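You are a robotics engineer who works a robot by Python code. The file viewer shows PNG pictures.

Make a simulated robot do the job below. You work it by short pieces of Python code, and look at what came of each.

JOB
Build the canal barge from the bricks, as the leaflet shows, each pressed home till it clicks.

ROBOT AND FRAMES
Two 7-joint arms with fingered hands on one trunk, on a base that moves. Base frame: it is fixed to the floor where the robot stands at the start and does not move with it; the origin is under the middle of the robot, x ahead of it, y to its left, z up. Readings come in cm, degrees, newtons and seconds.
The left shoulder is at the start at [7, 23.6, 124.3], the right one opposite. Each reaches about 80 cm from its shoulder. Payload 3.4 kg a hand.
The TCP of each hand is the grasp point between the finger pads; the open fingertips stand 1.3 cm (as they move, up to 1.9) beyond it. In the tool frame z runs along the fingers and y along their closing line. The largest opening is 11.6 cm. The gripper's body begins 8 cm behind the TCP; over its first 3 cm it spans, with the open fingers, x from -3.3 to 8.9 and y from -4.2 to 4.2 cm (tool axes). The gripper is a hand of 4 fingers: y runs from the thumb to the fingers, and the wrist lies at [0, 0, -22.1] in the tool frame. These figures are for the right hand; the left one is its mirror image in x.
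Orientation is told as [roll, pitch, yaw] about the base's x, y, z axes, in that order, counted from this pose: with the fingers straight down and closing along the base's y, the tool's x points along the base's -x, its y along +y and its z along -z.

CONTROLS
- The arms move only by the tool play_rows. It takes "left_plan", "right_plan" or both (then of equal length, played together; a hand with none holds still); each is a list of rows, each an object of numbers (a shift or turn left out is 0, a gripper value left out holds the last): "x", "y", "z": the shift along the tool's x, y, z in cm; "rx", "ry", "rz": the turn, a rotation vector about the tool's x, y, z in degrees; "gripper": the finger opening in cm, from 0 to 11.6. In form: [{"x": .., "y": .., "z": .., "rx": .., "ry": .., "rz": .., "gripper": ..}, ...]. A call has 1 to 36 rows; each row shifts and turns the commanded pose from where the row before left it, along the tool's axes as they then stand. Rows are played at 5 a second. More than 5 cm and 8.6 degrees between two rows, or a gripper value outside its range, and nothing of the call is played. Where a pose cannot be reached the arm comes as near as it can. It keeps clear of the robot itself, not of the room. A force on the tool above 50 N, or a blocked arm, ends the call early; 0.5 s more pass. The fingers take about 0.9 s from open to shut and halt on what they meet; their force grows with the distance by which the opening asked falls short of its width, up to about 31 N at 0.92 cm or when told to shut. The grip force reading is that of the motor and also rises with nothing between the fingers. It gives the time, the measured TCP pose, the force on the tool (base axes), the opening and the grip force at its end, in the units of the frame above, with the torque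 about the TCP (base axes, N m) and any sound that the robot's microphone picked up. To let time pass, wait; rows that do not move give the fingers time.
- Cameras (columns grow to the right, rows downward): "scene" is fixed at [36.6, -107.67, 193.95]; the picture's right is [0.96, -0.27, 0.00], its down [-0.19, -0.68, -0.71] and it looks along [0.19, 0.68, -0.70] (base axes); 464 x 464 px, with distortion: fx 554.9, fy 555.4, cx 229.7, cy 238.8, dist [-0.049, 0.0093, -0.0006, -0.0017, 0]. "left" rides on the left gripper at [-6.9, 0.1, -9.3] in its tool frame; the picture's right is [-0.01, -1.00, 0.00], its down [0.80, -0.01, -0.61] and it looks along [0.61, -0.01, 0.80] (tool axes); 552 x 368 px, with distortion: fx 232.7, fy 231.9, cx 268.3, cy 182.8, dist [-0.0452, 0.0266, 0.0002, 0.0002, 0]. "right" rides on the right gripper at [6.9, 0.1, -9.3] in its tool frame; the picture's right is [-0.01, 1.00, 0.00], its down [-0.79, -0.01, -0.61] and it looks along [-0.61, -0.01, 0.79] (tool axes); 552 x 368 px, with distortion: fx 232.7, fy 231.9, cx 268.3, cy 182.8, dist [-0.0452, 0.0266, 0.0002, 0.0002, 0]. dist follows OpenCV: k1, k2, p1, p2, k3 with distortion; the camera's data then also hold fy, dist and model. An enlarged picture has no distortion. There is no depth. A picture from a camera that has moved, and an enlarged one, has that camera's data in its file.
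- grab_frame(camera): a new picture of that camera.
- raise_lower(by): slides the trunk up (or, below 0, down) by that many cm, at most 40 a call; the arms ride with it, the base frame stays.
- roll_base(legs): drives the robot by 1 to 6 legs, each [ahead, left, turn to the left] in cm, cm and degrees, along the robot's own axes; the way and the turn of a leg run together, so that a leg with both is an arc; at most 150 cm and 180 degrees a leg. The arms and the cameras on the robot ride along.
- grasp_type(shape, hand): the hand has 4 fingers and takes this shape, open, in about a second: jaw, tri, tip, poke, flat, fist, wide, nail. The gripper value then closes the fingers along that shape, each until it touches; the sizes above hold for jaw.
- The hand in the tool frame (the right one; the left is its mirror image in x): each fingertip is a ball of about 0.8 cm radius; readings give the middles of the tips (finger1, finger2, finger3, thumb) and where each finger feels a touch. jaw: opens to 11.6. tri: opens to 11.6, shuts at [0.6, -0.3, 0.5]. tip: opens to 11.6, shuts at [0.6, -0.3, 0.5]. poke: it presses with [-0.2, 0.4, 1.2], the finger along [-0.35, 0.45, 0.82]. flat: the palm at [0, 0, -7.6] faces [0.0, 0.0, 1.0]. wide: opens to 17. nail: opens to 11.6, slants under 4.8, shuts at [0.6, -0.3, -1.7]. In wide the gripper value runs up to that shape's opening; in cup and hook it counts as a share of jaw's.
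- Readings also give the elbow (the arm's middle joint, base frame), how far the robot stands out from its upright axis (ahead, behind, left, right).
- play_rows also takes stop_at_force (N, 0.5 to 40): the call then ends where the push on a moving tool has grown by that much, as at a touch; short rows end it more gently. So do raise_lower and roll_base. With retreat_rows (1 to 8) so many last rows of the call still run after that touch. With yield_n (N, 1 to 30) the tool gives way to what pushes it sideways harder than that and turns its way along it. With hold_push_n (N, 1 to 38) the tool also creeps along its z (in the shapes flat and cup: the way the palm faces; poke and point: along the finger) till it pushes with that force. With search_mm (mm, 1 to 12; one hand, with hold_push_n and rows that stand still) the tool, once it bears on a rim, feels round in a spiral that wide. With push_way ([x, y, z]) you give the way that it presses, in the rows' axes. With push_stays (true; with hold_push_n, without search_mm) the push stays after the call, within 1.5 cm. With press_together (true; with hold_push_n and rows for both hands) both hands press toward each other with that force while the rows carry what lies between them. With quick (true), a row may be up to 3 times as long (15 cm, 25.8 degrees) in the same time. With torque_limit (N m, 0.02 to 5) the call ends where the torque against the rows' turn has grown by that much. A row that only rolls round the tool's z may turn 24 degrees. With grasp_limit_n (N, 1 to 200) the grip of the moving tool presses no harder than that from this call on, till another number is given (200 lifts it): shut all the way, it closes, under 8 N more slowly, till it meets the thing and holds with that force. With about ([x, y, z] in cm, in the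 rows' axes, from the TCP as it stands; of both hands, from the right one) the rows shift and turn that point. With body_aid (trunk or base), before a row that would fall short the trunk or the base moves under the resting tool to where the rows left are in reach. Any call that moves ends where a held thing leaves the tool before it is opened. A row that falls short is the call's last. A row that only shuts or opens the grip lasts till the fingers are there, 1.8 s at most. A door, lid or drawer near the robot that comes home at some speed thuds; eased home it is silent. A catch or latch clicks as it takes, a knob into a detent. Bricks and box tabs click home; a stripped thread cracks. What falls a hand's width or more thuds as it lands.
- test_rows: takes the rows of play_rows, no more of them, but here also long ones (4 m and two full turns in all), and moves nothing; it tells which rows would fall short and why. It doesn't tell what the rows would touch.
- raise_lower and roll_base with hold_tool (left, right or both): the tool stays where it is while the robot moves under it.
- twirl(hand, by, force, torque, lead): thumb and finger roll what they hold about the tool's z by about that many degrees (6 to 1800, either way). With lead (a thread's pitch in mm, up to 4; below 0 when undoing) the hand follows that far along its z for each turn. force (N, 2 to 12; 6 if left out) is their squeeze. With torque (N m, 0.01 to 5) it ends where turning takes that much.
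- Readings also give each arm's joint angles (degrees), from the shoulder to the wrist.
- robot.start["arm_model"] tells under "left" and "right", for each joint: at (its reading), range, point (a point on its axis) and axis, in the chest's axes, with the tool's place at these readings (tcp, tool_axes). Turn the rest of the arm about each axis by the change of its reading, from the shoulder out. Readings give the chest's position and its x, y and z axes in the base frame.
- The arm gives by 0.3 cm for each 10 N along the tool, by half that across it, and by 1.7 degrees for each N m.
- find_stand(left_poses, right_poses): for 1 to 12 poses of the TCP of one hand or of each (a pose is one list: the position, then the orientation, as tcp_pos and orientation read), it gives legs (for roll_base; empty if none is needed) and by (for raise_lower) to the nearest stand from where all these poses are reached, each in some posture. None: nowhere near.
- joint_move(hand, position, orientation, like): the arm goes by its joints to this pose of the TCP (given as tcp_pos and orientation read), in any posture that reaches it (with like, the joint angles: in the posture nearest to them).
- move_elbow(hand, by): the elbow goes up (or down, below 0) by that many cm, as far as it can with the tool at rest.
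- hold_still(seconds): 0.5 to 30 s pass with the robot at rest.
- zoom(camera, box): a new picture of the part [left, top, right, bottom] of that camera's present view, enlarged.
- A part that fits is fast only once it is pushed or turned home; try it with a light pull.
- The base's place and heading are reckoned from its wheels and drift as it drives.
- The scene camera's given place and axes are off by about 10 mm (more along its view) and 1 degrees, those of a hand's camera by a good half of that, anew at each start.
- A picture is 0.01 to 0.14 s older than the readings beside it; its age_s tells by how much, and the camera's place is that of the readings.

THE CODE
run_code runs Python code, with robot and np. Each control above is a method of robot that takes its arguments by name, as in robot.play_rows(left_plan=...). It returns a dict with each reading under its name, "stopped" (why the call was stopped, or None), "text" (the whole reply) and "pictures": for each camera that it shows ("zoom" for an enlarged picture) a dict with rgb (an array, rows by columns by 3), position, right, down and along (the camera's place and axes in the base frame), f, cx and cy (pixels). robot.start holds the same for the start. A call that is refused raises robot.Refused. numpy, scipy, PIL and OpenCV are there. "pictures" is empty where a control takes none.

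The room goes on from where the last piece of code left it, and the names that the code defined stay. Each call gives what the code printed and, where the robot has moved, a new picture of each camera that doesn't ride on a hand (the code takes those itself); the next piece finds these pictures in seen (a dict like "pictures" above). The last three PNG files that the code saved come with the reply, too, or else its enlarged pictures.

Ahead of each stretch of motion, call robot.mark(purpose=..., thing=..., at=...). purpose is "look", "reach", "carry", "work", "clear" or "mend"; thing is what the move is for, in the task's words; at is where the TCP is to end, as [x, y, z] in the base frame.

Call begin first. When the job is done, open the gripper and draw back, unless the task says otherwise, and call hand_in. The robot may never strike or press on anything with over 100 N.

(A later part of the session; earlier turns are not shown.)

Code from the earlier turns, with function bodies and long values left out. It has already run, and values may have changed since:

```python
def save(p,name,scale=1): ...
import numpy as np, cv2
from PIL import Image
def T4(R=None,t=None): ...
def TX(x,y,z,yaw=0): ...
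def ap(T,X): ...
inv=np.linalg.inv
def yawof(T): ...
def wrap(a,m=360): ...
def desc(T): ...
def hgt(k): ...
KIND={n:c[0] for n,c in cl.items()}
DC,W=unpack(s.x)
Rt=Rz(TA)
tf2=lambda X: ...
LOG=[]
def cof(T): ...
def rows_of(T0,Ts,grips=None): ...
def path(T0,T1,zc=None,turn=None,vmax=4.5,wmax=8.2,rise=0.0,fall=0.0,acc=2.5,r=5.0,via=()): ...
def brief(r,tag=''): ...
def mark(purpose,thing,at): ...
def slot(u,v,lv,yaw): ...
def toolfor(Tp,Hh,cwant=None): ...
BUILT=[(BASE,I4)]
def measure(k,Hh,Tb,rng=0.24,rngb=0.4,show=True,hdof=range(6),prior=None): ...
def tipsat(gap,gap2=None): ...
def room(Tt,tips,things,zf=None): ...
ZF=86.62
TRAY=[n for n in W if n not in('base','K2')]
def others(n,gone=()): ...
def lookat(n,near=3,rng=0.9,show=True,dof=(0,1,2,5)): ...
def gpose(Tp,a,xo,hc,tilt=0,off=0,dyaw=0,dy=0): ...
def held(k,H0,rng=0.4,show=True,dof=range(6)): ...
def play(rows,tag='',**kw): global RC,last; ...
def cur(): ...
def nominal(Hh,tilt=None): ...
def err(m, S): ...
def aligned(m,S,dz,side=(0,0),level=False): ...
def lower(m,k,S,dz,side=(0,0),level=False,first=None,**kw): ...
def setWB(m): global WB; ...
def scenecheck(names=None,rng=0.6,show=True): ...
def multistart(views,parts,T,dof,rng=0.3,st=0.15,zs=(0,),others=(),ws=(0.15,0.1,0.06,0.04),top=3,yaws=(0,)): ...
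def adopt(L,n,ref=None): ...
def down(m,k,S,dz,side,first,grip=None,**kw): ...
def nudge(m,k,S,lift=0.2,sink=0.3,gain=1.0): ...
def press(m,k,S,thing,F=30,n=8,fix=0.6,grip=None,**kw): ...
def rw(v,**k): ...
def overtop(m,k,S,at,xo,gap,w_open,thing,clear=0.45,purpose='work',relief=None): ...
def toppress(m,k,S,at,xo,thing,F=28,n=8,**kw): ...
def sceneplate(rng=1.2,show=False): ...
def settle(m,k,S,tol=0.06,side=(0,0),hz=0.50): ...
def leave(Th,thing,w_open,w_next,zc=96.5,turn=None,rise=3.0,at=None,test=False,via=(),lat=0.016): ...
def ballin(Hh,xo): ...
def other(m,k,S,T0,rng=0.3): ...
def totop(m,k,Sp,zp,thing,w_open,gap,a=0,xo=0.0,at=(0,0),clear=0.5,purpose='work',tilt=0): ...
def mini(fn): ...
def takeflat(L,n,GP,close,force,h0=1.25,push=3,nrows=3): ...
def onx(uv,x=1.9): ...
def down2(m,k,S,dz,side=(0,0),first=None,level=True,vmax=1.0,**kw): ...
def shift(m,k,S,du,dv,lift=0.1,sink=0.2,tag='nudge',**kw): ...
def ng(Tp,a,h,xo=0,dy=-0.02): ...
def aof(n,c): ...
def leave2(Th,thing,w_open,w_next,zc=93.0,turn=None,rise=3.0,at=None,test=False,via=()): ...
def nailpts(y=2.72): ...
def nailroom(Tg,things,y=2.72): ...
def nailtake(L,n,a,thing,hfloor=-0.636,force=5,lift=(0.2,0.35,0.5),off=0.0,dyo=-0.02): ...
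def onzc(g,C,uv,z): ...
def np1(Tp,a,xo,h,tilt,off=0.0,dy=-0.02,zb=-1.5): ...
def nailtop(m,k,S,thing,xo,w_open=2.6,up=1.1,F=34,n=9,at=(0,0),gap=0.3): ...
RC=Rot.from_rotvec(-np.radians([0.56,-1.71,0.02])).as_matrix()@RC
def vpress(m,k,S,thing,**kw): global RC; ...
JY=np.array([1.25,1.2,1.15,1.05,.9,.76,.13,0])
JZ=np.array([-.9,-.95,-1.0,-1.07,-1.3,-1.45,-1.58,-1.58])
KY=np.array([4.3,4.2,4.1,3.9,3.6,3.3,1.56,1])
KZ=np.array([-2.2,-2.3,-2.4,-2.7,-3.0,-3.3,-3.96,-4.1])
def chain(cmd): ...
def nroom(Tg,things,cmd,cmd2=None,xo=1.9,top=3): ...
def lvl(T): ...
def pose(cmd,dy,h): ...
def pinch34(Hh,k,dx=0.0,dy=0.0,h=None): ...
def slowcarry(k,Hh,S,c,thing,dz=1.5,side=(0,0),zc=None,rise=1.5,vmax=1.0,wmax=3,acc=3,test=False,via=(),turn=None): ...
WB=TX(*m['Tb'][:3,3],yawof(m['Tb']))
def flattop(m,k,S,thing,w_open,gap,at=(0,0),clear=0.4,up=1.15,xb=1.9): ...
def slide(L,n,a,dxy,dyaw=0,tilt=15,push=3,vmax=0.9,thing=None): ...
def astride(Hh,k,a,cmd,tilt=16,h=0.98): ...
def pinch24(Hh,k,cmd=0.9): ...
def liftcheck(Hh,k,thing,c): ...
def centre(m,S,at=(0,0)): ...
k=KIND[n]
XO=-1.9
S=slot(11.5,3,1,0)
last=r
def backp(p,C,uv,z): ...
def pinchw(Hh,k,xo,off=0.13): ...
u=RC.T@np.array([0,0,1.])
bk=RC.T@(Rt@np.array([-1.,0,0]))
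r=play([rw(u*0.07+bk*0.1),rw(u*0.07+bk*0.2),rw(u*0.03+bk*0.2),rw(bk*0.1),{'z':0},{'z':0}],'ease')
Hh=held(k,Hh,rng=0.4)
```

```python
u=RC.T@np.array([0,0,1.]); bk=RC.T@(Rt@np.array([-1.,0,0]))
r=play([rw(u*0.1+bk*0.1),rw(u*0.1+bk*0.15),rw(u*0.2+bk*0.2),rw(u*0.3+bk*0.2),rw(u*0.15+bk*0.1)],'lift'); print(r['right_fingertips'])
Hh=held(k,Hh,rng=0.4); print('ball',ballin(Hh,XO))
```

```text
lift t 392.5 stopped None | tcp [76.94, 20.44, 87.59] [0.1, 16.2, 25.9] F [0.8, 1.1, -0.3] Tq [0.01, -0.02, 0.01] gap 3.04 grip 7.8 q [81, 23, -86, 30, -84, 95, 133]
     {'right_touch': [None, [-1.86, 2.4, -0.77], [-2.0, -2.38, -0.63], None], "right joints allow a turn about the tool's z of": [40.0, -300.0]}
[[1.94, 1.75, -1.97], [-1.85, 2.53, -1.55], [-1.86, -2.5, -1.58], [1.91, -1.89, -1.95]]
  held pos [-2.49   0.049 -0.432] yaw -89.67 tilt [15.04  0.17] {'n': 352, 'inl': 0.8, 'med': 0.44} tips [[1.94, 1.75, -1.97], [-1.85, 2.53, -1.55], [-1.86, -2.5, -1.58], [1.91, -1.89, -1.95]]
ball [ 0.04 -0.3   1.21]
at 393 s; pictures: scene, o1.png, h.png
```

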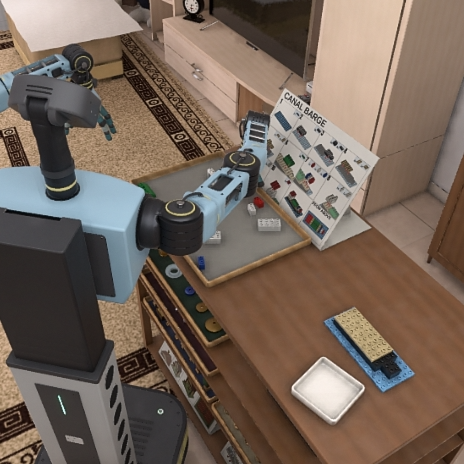

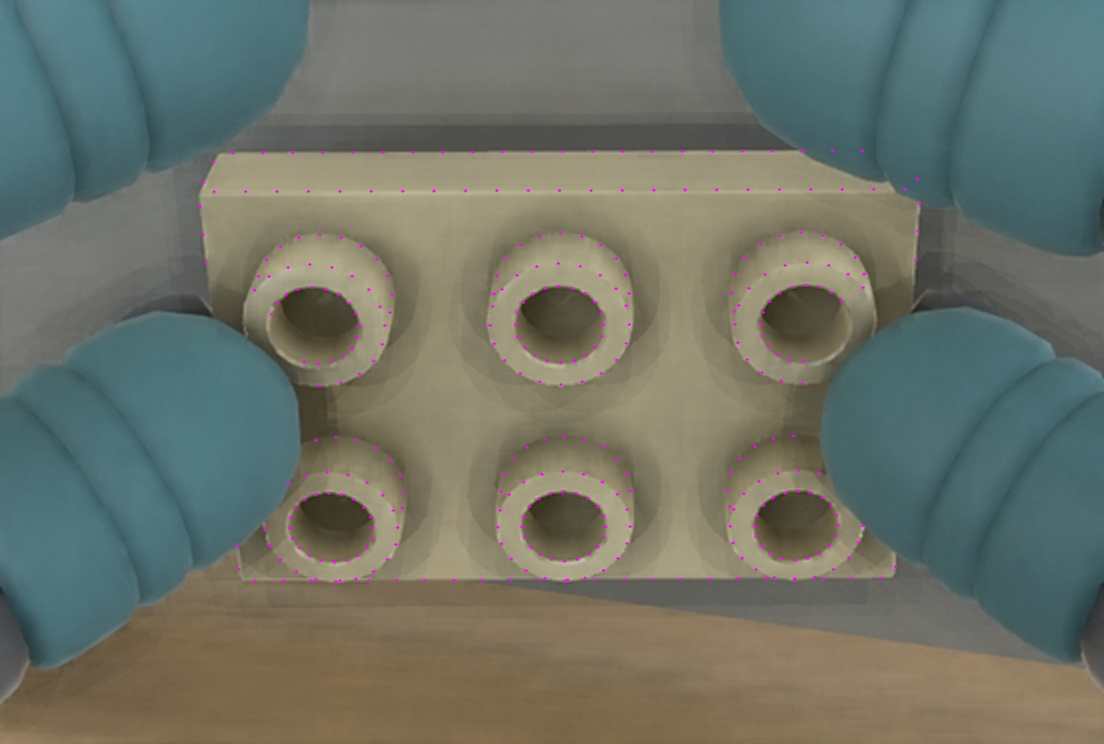

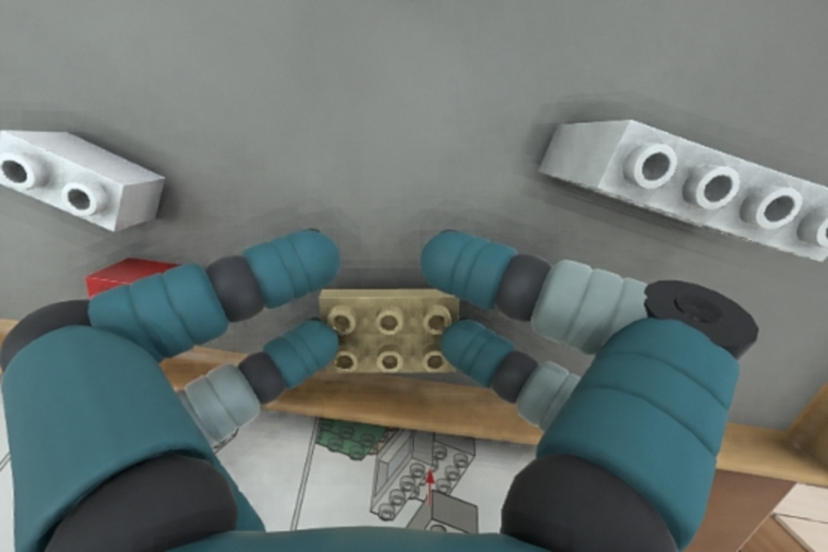

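```python
TRAY.remove('T23')
T_,info=sceneplate(rng=1.0,show=True)
Ts=slowcarry(k,Hh,S,-183,'tan 2x3 plate',dz=1.8,side=(0.3,0),zc=90.9,rise=2.4,vmax=1.4,test=True)
print(len(Ts),[ (tf2(T[:3,3]).round(1).tolist(),round(cof(T))) for T in Ts[:12]+Ts[12::6]+Ts[-1:]])
print(robot.test_rows(right_plan=rows_of(cur(),Ts[3::4]+Ts[-1:]))['text'])
print(robot.start['arm_model']['right'])
```

```text
plate in scene [[ 75.36 -65.71  86.02]] -76.92 [ 0.07 -0.15] 0.14 0.97
58 [([[79.6, -0.9, 87.7]], -170), ([[79.6, -0.9, 88.1]], -170), ([[79.6, -0.9, 88.8]], -170), ([[79.6, -0.9, 89.7]], -170), ([[79.5, -1.6, 90.3]], -170), ([[79.4, -2.9, 90.5]], -170), ([[79.3, -4.3, 90.6]], -170), ([[79.1, -5.7, 90.7]], -171), ([[79.0, -7.1, 90.8]], -171), ([[78.8, -8.5, 90.8]], -171), ([[78.7, -9.9, 90.8]], -171), ([[78.6, -11.3, 90.8]], -172), ([[78.4, -12.6, 90.8]], -172), ([[77.6, -21.0, 90.8]], -173), ([[76.8, -29.3, 90.8]], -175), ([[76.0, -37.6, 90.8]], -176), ([[75.2, -46.0, 90.7]], -178), ([[74.3, -54.3, 90.7]], -179), ([[73.5, -62.6, 90.7]], 180), ([[72.7, -70.9, 90.6]], 178), ([[72.5, -73.0, 90.6]], 178)]
every row is in reach
right fingertips at the last pose, as now bent (base frame): [[87.7, -49.7, 93.3], [90.9, -48.1, 91.9], [92.1, -52.9, 91.9], [88.5, -53.2, 93.2]]
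{'at': [77.13, 46.39, -57.1, 116.94, -87.51, 114.84, 158.49], 'range': [[-66.0, 170.0], [-23.0, 147.0], [-147.0, 147.0], [2.0, 144.0], [-164.0, 164.0], [-115.0, 115.0], [-172.0, 172.0]], 'point': [[6.55, -16.81, -0.42], [6.55, -23.5, -0.41], [12.07, -29.44, -1.65], [27.0, -41.65, -3.39], [32.85, -34.54, 0.83], [39.66, -17.11, 9.53], [39.69, -17.11, 4.03]], 'axis': [[0.0, -1.0, 0.0009], [-0.2193, -0.0008, -0.9757], [0.6729, -0.7242, -0.1506], [-0.1996, -0.3738, 0.9058], [0.3301, 0.8447, 0.4214], [-0.9304, 0.3666, -0.0058], [0.006, -0.0007, -1.0]], 'slides': [False, False, False, False, False, False, False], 'tcp': [39.79, -17.13, -12.62], 'tool_axes': [[-1.0, -0.0001, -0.006], [-0.0001, 1.0, -0.0007], [0.006, -0.0007, -1.0]]}
at 393 s; pictures: scene, s.png
```

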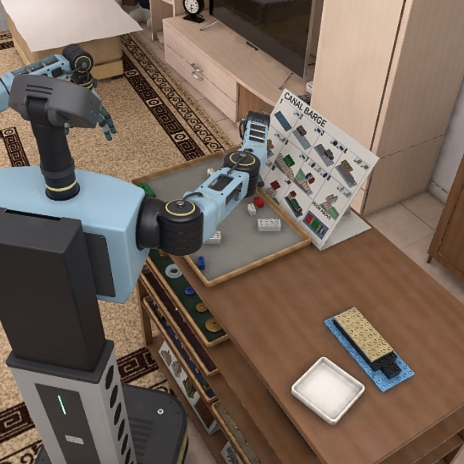

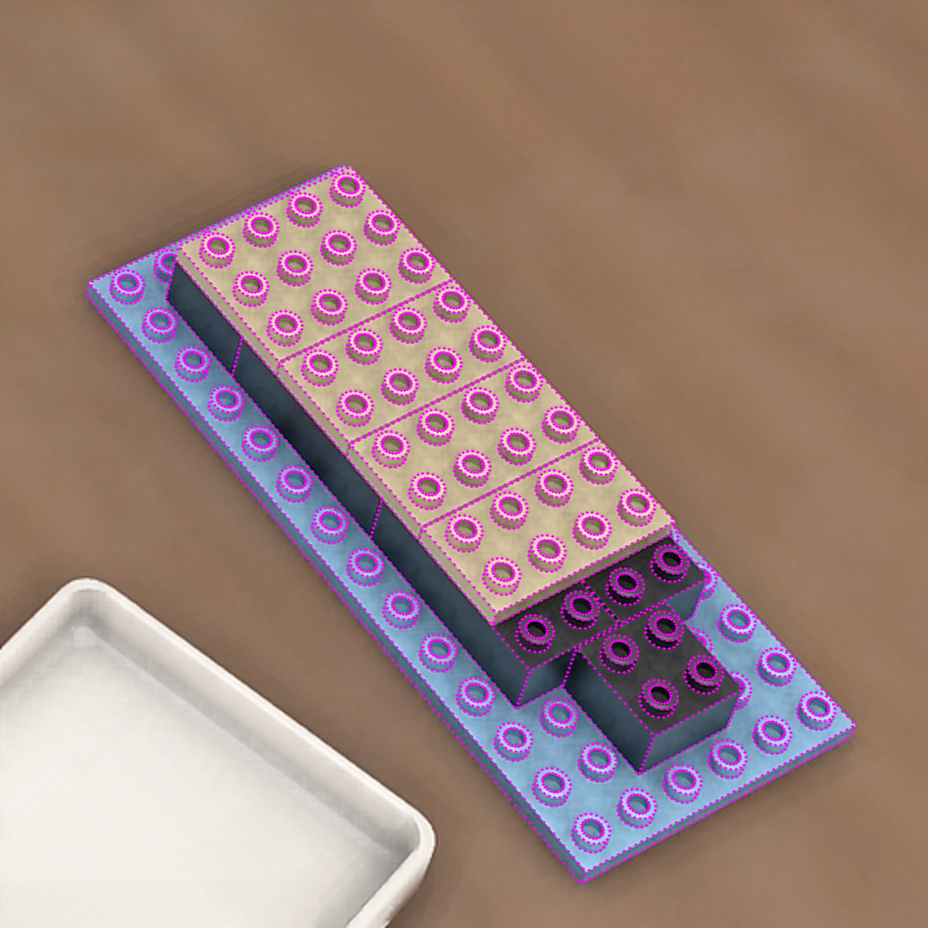

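```python
m=slowcarry(k,Hh,S,-183,'tan 2x3 plate',dz=1.8,side=(0.3,0),zc=90.9,rise=2.0,vmax=1.4,acc=5)
```

```text
carry t 399.8 stopped None | tcp [82.81, -13.52, 90.9] [0.2, 15.8, 20.1] F [0.1, -0.6, 0.6] Tq [0.04, 0.02, 0.01] gap 3.04 grip 8.1 q [70, 100, -81, 103, -78, 91, 136]
     {'right_touch': [None, [-1.8, 2.37, -0.69], [-2.01, -2.44, -0.71], None], "right joints allow a turn about the tool's z of": [30.0, -300.0]}
carry t 406.1 stopped None | tcp [89.32, -51.1, 90.84] [0.4, 15.2, 13.5] F [0.3, 0.4, 0.3] Tq [-0.01, 0.01, 0.03] gap 3.04 grip 7.6 q [73, 126, -99, 65, -74, 88, 76]
     {'right_touch': [None, [-1.86, 2.42, -0.67], [-2.0, -2.4, -0.67], None], "right joints allow a turn about the tool's z of": [100.0, -240.0]}
  held pos [-2.501  0.052 -0.408] yaw -89.91 tilt [13.76  0.26] {'n': 351, 'inl': 0.74, 'med': 0.47} | plate pos [ 90.666 -42.957  85.984] yaw -76.85 tilt [-0.09  0.06] {'n': 2130, 'inl': 0.91, 'med': 0.25}
  error pos [ 0.363 -0.343  2.029] yaw 0.37 tilt [0.18 1.17] ball [ 0.14 -3.91  2.52] elbow [65.21, -45.07, 120.37]
at 406 s; pictures: scene, o1.png
```

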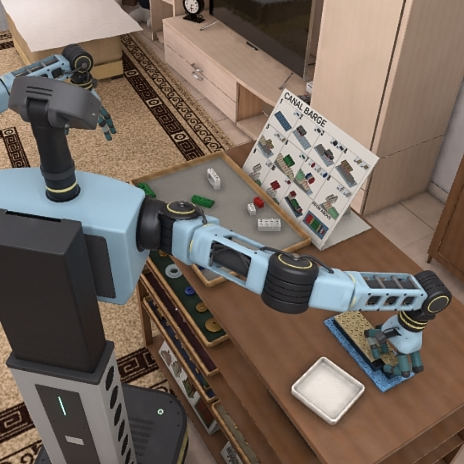

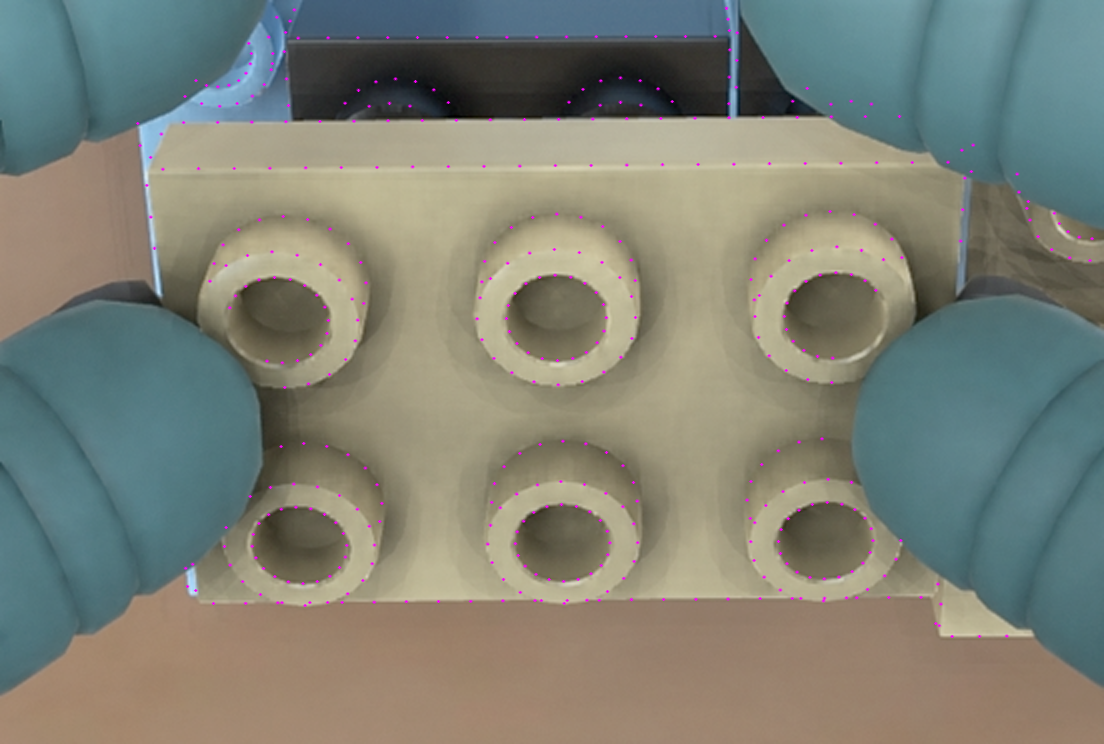

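```python
m=down2(m,k,S,0.70,side=(0.08,0.0),first=(1.3,(0.15,0)),level=True,vmax=0.8)
```

```text
lower t 407.8 stopped None | tcp [89.67, -50.55, 89.5] [0.3, 14.3, 13.1] F [0.3, 0.2, -0.1] Tq [-0.01, -0.03, 0.0] gap 3.04 grip 8.1 q [74, 125, -101, 65, -74, 86, 76]
     {'right_touch': [None, [-1.74, 2.39, -0.68], [-2.07, -2.39, -0.73], None], "right joints allow a turn about the tool's z of": [100.0, -240.0]}
  held pos [-2.503  0.053 -0.408] yaw -89.87 tilt [13.74  0.24] {'n': 351, 'inl': 0.76, 'med': 0.49} | plate pos [ 90.455 -42.852  85.956] yaw -76.92 tilt [-0.   0.1] {'n': 2109, 'inl': 0.89, 'med': 0.25}
  error pos [0.129 0.071 0.697] yaw -0.02 tilt [0.2  0.23] tips [[1.94, 1.75, -1.97], [-1.85, 2.53, -1.55], [-1.86, -2.5, -1.58], [1.91, -1.89, -1.95]]
at 408 s; pictures: scene, o1.png
```

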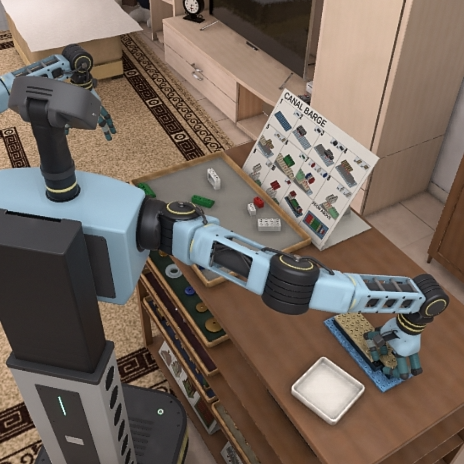

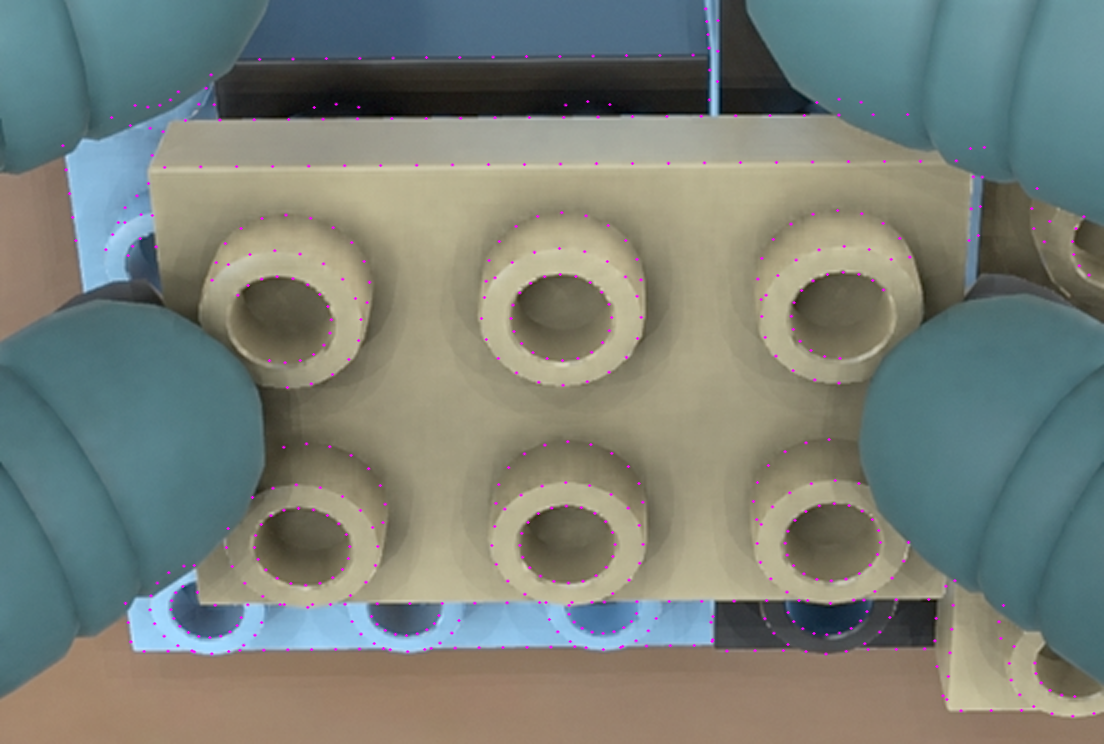

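```python
m=shift(m,k,S,-0.10,-0.06,lift=0.0,sink=0.24,tag='set in')
```

```text
set in t 408.8 stopped None | tcp [89.56, -50.53, 89.28] [0.3, 14.3, 13.1] F [-1.1, 0.1, -0.5] Tq [0.0, -0.01, 0.0] gap 3.04 grip 7.7 q [74, 125, -101, 65, -74, 86, 77]
     {'right_touch': [None, [-1.74, 2.42, -0.7], [-1.97, -2.39, -0.77], None], "right joints allow a turn about the tool's z of": [100.0, -240.0]}
  held pos [-2.505  0.054 -0.405] yaw -89.93 tilt [13.77  0.19] {'n': 352, 'inl': 0.75, 'med': 0.46} | plate pos [ 90.41  -42.971  86.091] yaw -76.94 tilt [-0.03  0.09] {'n': 2186, 'inl': 0.92, 'med': 0.24}
  error pos [-0.001  0.002  0.562] yaw 0.02 tilt [0.26 0.22]
at 409 s; pictures: scene, o1.png
```

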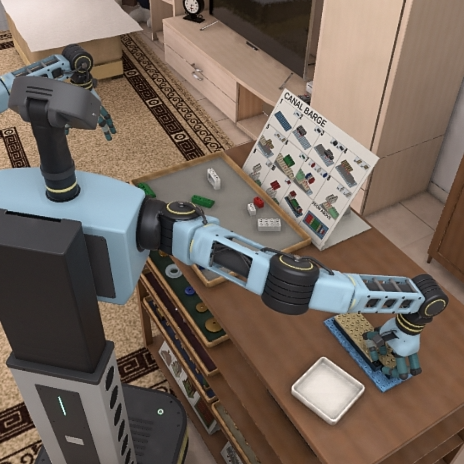

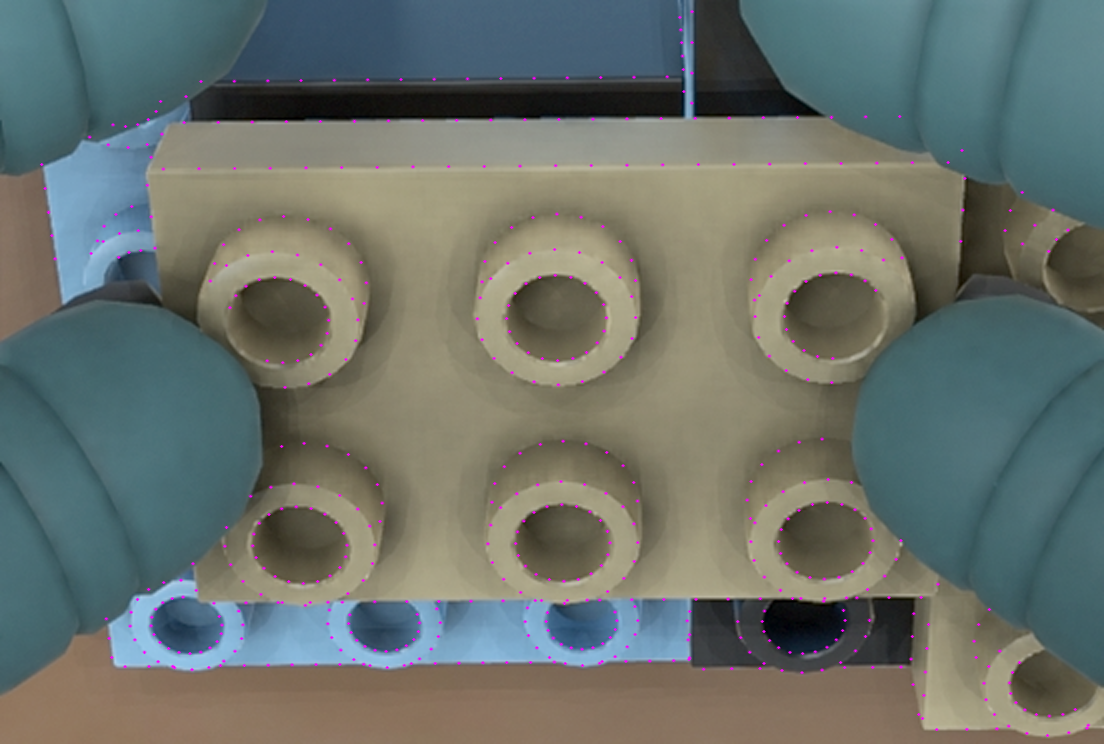

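```python
m=shift(m,k,S,0.01,0.0,lift=0.0,sink=0.24,tag='set in')
```

```text
set in t 409.7 stopped None | tcp [89.56, -50.64, 89.14] [0.2, 14.2, 13.1] F [0.9, -1.4, 3.2] Tq [0.04, -0.07, -0.03] gap 2.97 grip 8.4 q [74, 125, -102, 65, -74, 85, 77]
     {'right_touch': [None, [-1.97, 2.38, -0.79], [-1.99, -2.37, -0.72], None], "right joints allow a turn about the tool's z of": [100.0, -240.0]}
  held pos [-2.523  0.065 -0.425] yaw -90.02 tilt [1.459e+01 1.000e-02] {'n': 350, 'inl': 0.77, 'med': 0.5} | plate pos [ 90.482 -42.975  85.954] yaw -76.98 tilt [-0.07  0.05] {'n': 2201, 'inl': 0.93, 'med': 0.25}
  error pos [-0.014 -0.016  0.406] yaw 0.10 tilt [ 0.41 -0.73]
at 410 s; pictures: scene, o1.png
```

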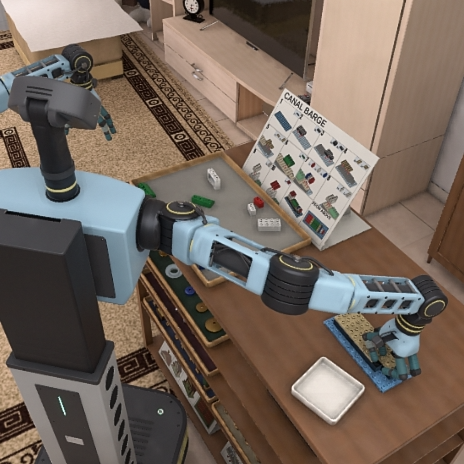

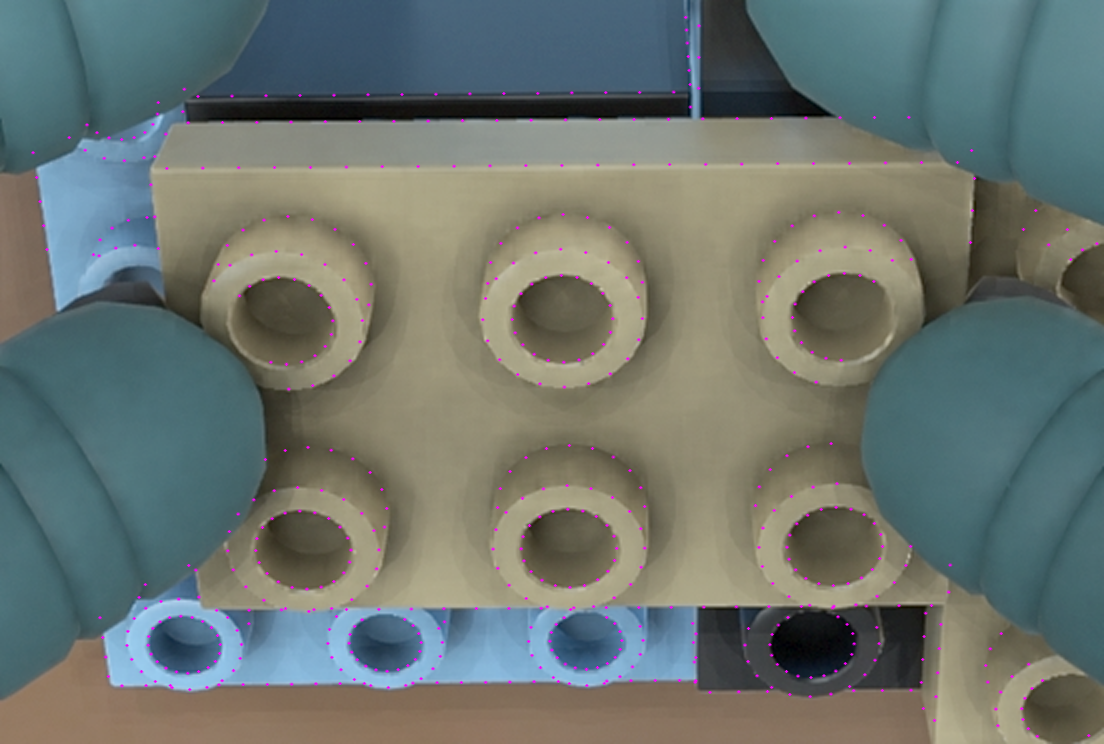

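```python
for i in (135,148): print([{a:round(b,2) for a,b in q.items()} for q in LOG[i][1]])
print(JY,JZ,KY,KZ)
```

```text
[{'x': -0.04, 'y': 0.0, 'z': -0.13, 'gripper': 4.3}, {'x': -0.16, 'y': 0.0, 'z': -0.6}, {'x': -0.17, 'y': 0.0, 'z': -0.61}, {'x': 0.27, 'y': 0.0, 'z': 0.0, 'rx': 0.04, 'ry': 1.84, 'rz': 0.04}, {'x': 0.85, 'y': 0.01, 'z': 0.04, 'rx': 0.13, 'ry': 5.88, 'rz': 0.12, 'gripper': 1.9}, {'x': 0.84, 'y': 0.0, 'z': 0.12, 'rx': 0.12, 'ry': 5.85, 'rz': 0.12, 'gripper': 1.9}, {'x': 0.25, 'y': 0.0, 'z': 0.06, 'rx': 0.03, 'ry': 1.75, 'rz': 0.04, 'gripper': 1.9}]
[{'x': -0.02, 'y': 0.0, 'z': -0.08, 'gripper': 2.7}, {'x': -0.15, 'y': 0.0, 'z': -0.6}, {'x': -0.16, 'y': 0.0, 'z': -0.61}, {'x': 0.28, 'y': 0.01, 'z': -0.02, 'rx': 0.03, 'ry': 1.71, 'rz': -0.0}, {'x': 0.89, 'y': 0.05, 'z': -0.03, 'rx': 0.08, 'ry': 5.45, 'rz': -0.0, 'gripper': 0.5}, {'x': 0.88, 'y': 0.05, 'z': 0.05, 'rx': 0.09, 'ry': 5.42, 'rz': -0.0, 'gripper': 0.5}, {'x': 0.26, 'y': 0.01, 'z': 0.04, 'rx': 0.03, 'ry': 1.62, 'rz': -0.0, 'gripper': 0.5}]
[1.25 1.2  1.15 1.05 0.9  0.76 0.13 0.  ] [-0.9  -0.95 -1.   -1.07 -1.3  -1.45 -1.58 -1.58] [4.3  4.2  4.1  3.9  3.6  3.3  1.56 1.  ] [-2.2  -2.3  -2.4  -2.7  -3.   -3.3  -3.96 -4.1 ]
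at 410 s; pictures: none, as the robot has not moved
```

```python
def flattop2(m,k,S,thing,w_open,gap,c,at=(0,0),clear=0.45,up=1.2,wmax=8.2):
    F=np.array(last['right_contact_force']); u=RC.T@np.array([0,0,1.]); Tv=T4(RC,m['Tv'][:3,3]); zp=err(m,S)[2,3]
    Tp=TX(*m['Tb'][:3,3],yawof(m['Tb']))@TX(S[0,3]+at[0],S[1,3]+at[1],S[2,3]+zp,yawof(S))
    Th=min((ng(Tp,a_,hgt(k)+0.42+0.97-1.75+clear) for a_ in(0,90,180,270)),key=lambda T:abs(wrap(cof(T)-c)))
    rel=max(F[2]-3,0)*0.035; T0=T4(None,[0,0,up])@Tv; Ts=path(T0,Th,vmax=1.2,acc=1.5,wmax=wmax)
    rows=[rw(u*(rel+0.05),gripper=w_open),rw(u*(0.05+up*0.45)),rw(u*up*0.55)]+rows_of(T0,Ts,[None]+[gap]*(len(Ts)-1))
    mark('work',thing,Th[:3,3]-[0,0,clear+zp]); play(rows,'over top',grasp_limit_n=12)
    m2=measure(k,inv(Th)@m['Tk'],m['Tb'],rng=0.48,rngb=0.6); print('  error',desc(err(m2,S)),'balls over',ap(inv(m2['Tb']@T4(None,S[:3,3]))@m2['Tv'],last['right_fingertips']).round(2).tolist())
    return m2
m=flattop2(m,k,S,'tan 2x3 plate',4.4,0.45,-93,wmax=7.8)
```

```text
over top t 414.5 stopped None | tcp [92.02, -49.73, 89.56] [0.1, -0.1, 103.1] F [0.2, 0.3, -0.3] Tq [-0.04, 0.03, 0.04] gap 0.51 grip 0.0 q [84, 133, -100, 74, -83, 78, -10]
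     {"right joints allow a turn about the tool's z of": [190.0, -160.0]}
  held pos [-0.152  0.251  0.466] yaw 0.27 tilt [0.15 1.27] {'n': 201, 'inl': 0.73, 'med': 0.4} | plate pos [ 90.174 -42.92   86.23 ] yaw -77.11 tilt [-0.07  0.1 ] {'n': 2682, 'inl': 0.96, 'med': 0.22}
  error pos [ 0.047 -0.007  0.408] yaw -0.16 tilt [ 0.34 -1.05] balls over [[2.04, -0.77, 2.53], [-1.73, -0.76, 2.51], [-1.68, 1.2, 2.56], [2.18, 1.29, 2.58]]
at 415 s; pictures: scene, o1.png
```

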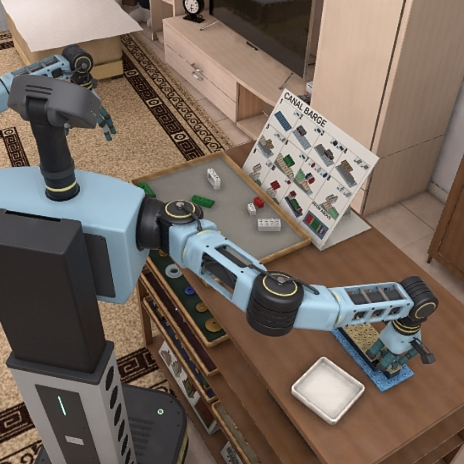

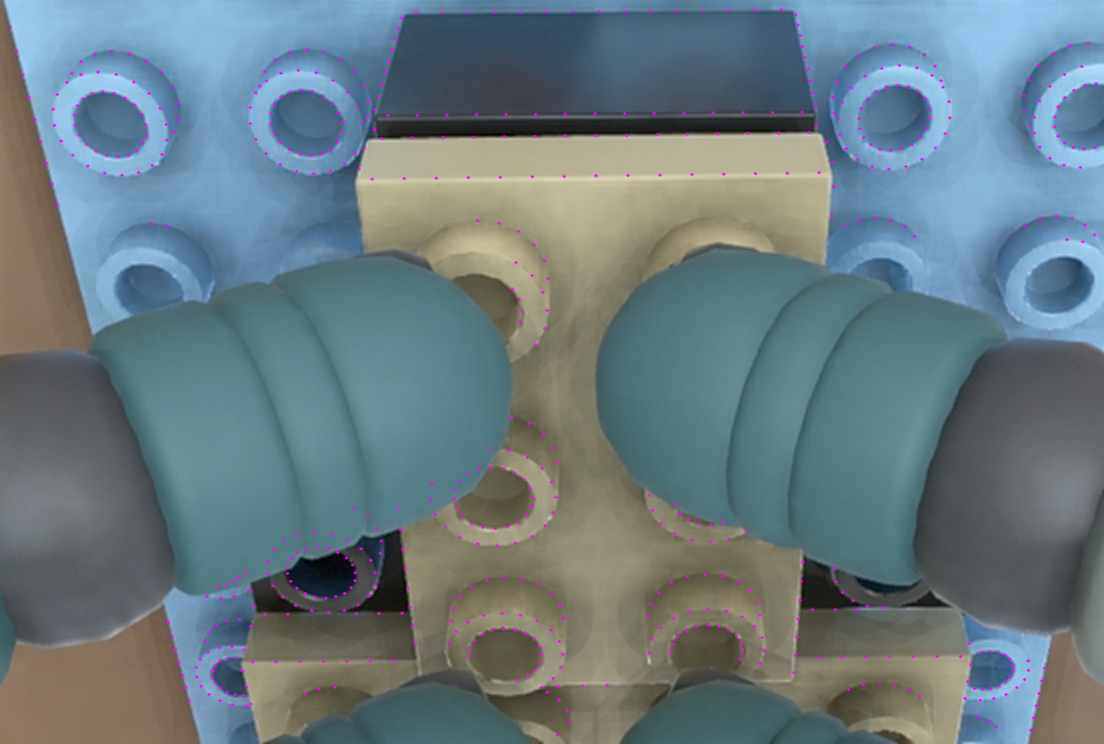

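```python
d=centre(m,S); print(d)
m=vpress(m,k,S,'tan 2x3 plate',duv=d,F=31,n=9)
print(m['click'],last.get('heard'))
```

```text
(np.float64(-0.18044376906175652), np.float64(-0.23304104278025609))
top press t 417.1 stopped None | tcp [91.74, -49.77, 88.63] [-0.4, 0.2, 103.0] F [2.7, -2.8, 33.8] Tq [-0.05, -0.05, 0.06] gap 0.36 grip 0.0 q [85, 133, -102, 73, -83, 75, -10]
     {'right_mean force': [1.96, -1.72, 24.4], 'right_touch': [[1.7, 0.56, -1.04], [-1.66, 0.58, -1.04], [-1.62, -0.57, -1.07], [1.54, -0.56, -0.93]], "right joints allow a turn about the tool's z of": [190.0, -160.0], 'heard': 'click'}
  held pos [ 0.053  0.024 -0.027] yaw 0.18 tilt [-0.05 -0.35] {'n': 155, 'inl': 0.8, 'med': 0.36} | plate pos [ 90.168 -42.604  86.066] yaw -77.16 tilt [-0.13  0.02] {'n': 2740, 'inl': 0.97, 'med': 0.22}
  error pos [ 0.042 -0.006  0.059] yaw -0.04 tilt [-0.21  0.11] tips [[1.83, 0.86, -1.82], [-1.91, 0.88, -1.82], [-1.88, -0.86, -1.74], [1.94, -0.91, -1.83]]
True click
at 417 s; pictures: scene, o1.png
```

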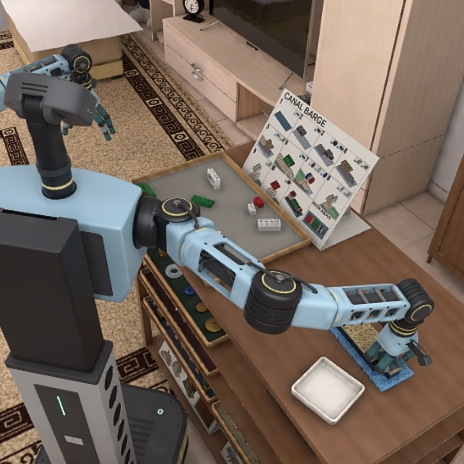

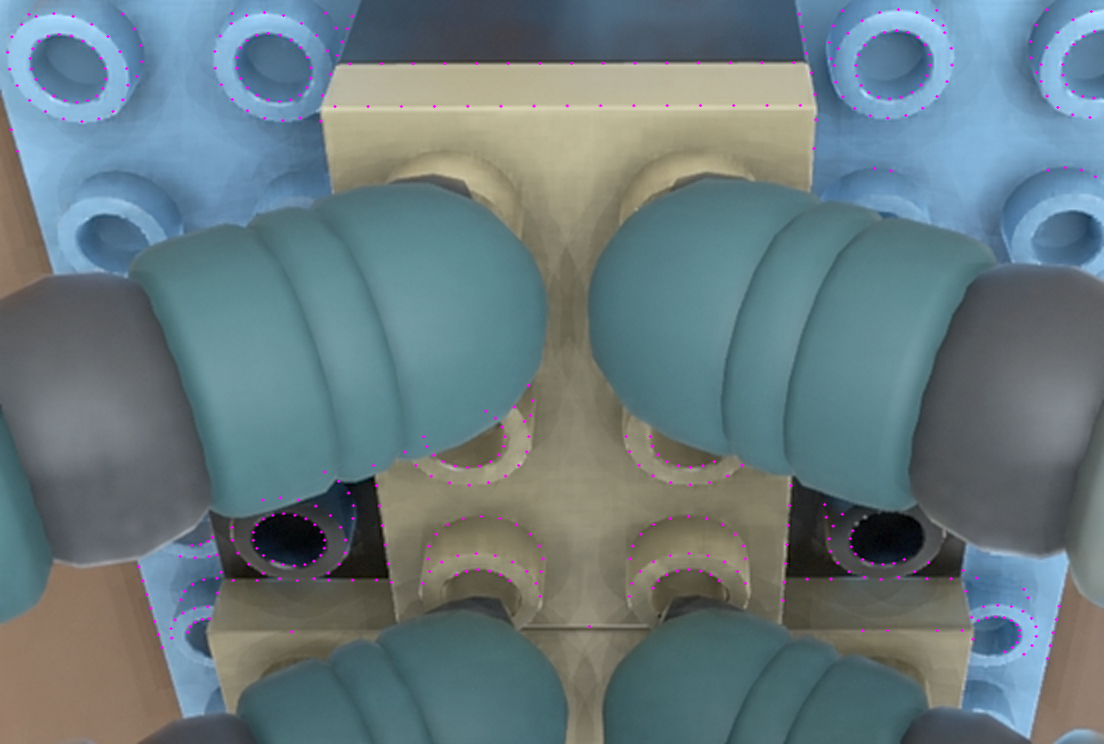

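```python
BUILT.append((k,S)); setWB(m); print(desc(WB))
ims=[Image.open(f'p{i}.png').convert('RGB') for i in (5,6,7,8,9,10,11,12)]; print([i.size for i in ims])
w_,h_=520,int(520*ims[0].size[1]/ims[0].size[0])
for j in range(2):
    M_=Image.new('RGB',(2*w_,2*h_))
    for i in range(4): M_.paste(ims[4*j+i].resize((w_,h_),Image.LANCZOS),((i%2)*w_,(i//2)*h_))
    M_.save(f'z{j+1}.png')
```

```text
pos [ 90.139 -42.818  86.045] yaw -77.11 tilt [0. 0.]
[(900, 900), (900, 900), (900, 900), (900, 900), (900, 900), (900, 900), (900, 900), (900, 900)]
at 417 s; pictures: z1.png, z2.png
```

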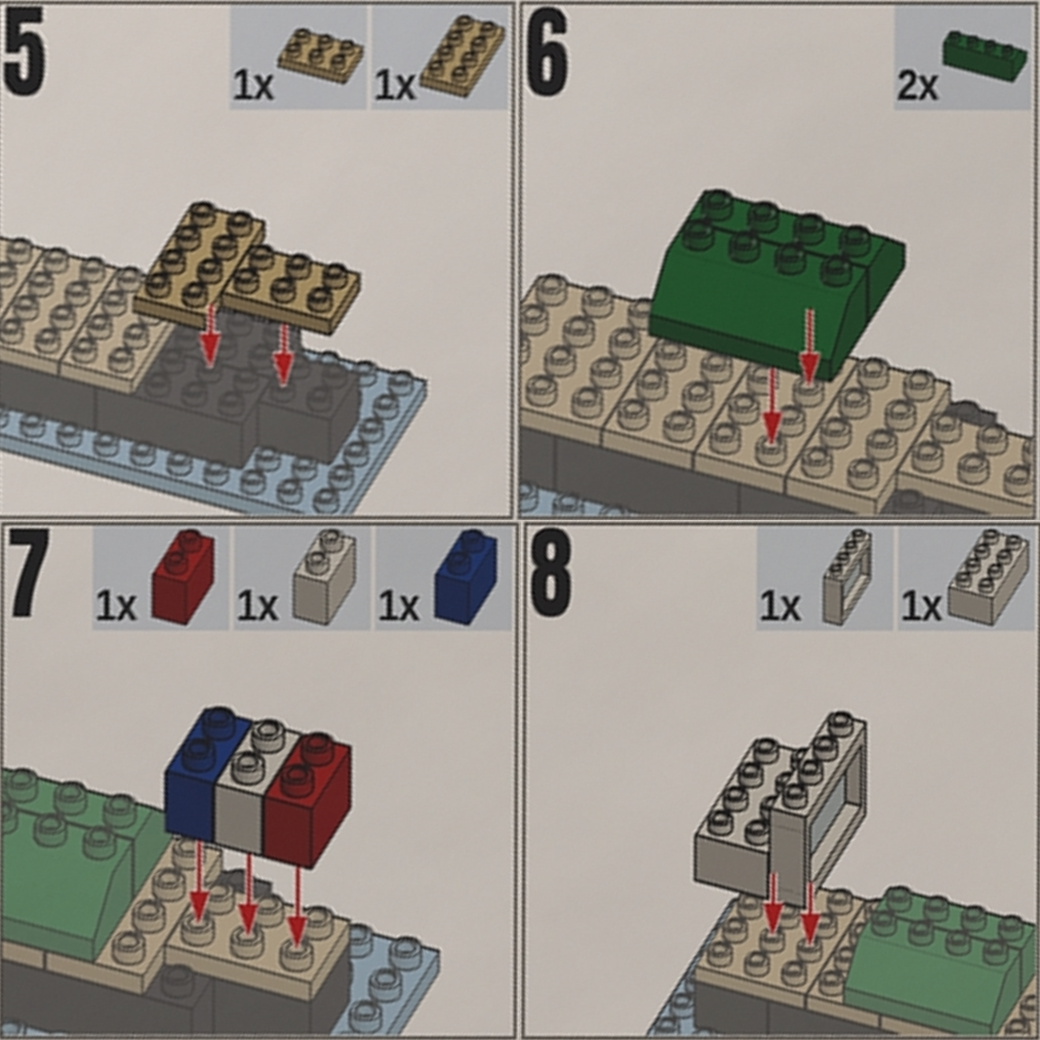

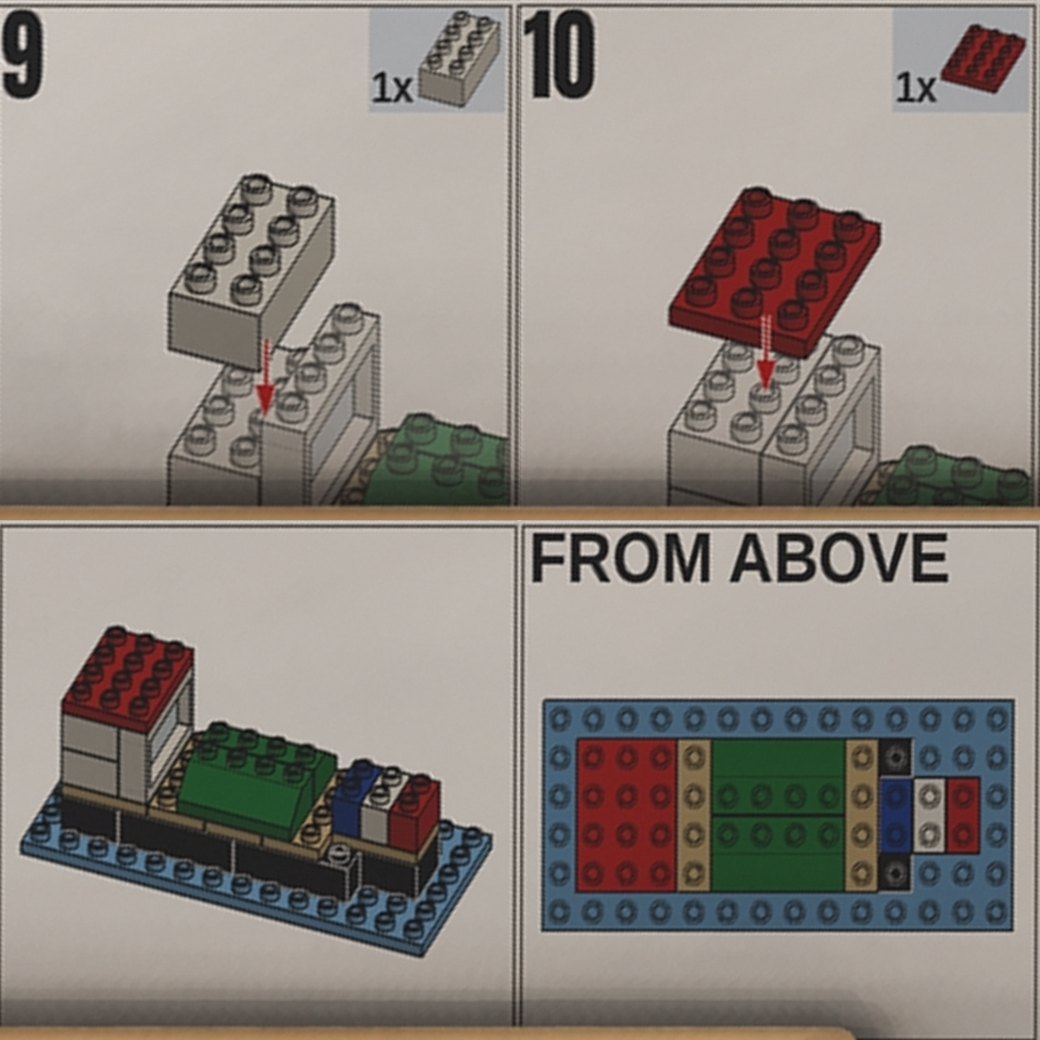

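```python
n='G1'; k=KIND[n]; S=slot(7,2,2,0); GP=dict(a=90,xo=1.9,hc=1.35,tilt=0,off=0.3,dy=-0.04)
Tg=gpose(W[n],**GP); Th=T4(None,[0,0,3.6])@Tg
print(cof(Tg),room(Tg,tipsat(7.5),others(n),ZF),room(Tg,tipsat(6.35,4.6),others(n),ZF),room(Th,tipsat(11.6),others(n),ZF))
r=leave2(Th,'green slope',0.5,11.6,zc=93.5,at=Tg[:3,3])
if r is None:
    r=robot.grasp_type(shape='jaw',hand='right'); last=r; brief(r,'jaw')
    L=lookat(n); save(L['g'],'h.png',1.5)
```

```text
-146.86070269068708 [(4.44, 'WN'), (7.32, 'wh')] [(3.46, 'WN'), (7.25, 'R34')] [(6.05, 'WN'), (6.43, 'wh')]
to green slope t 423.0 stopped None | tcp [66.43, 19.44, 91.8] [0.0, -0.1, 49.0] F [-0.5, 0.0, -0.4] Tq [0.0, 0.02, 0.0] gap 11.5 grip 0.1 q [77, 39, -79, 86, -100, 93, 151]
     {"right joints allow a turn about the tool's z of": [20.0, -320.0]}
  elbow [72.88, -9.43, 113.35] tips [[1.91, 6.56, 0.39], [-1.89, 6.57, 0.43], [-1.95, -6.63, 0.38], [1.93, -6.51, 0.43]]
jaw t 423.9 stopped None | tcp [66.42, 19.44, 91.8] [0.0, -0.1, 49.0] F [0.2, -0.2, -0.3] Tq [0.0, -0.03, 0.0] gap 11.5 grip 0.0 q [77, 39, -79, 86, -100, 93, 151]
   G1 in tool pos [1.268 0.239 5.178] yaw 90.13 tilt [-0.13  0.08] moved [ 0.07  0.48 -0.16] 0.01 {'n': 380, 'inl': 0.76, 'med': 0.36}
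at 424 s; pictures: scene, o1.png, h.png
```

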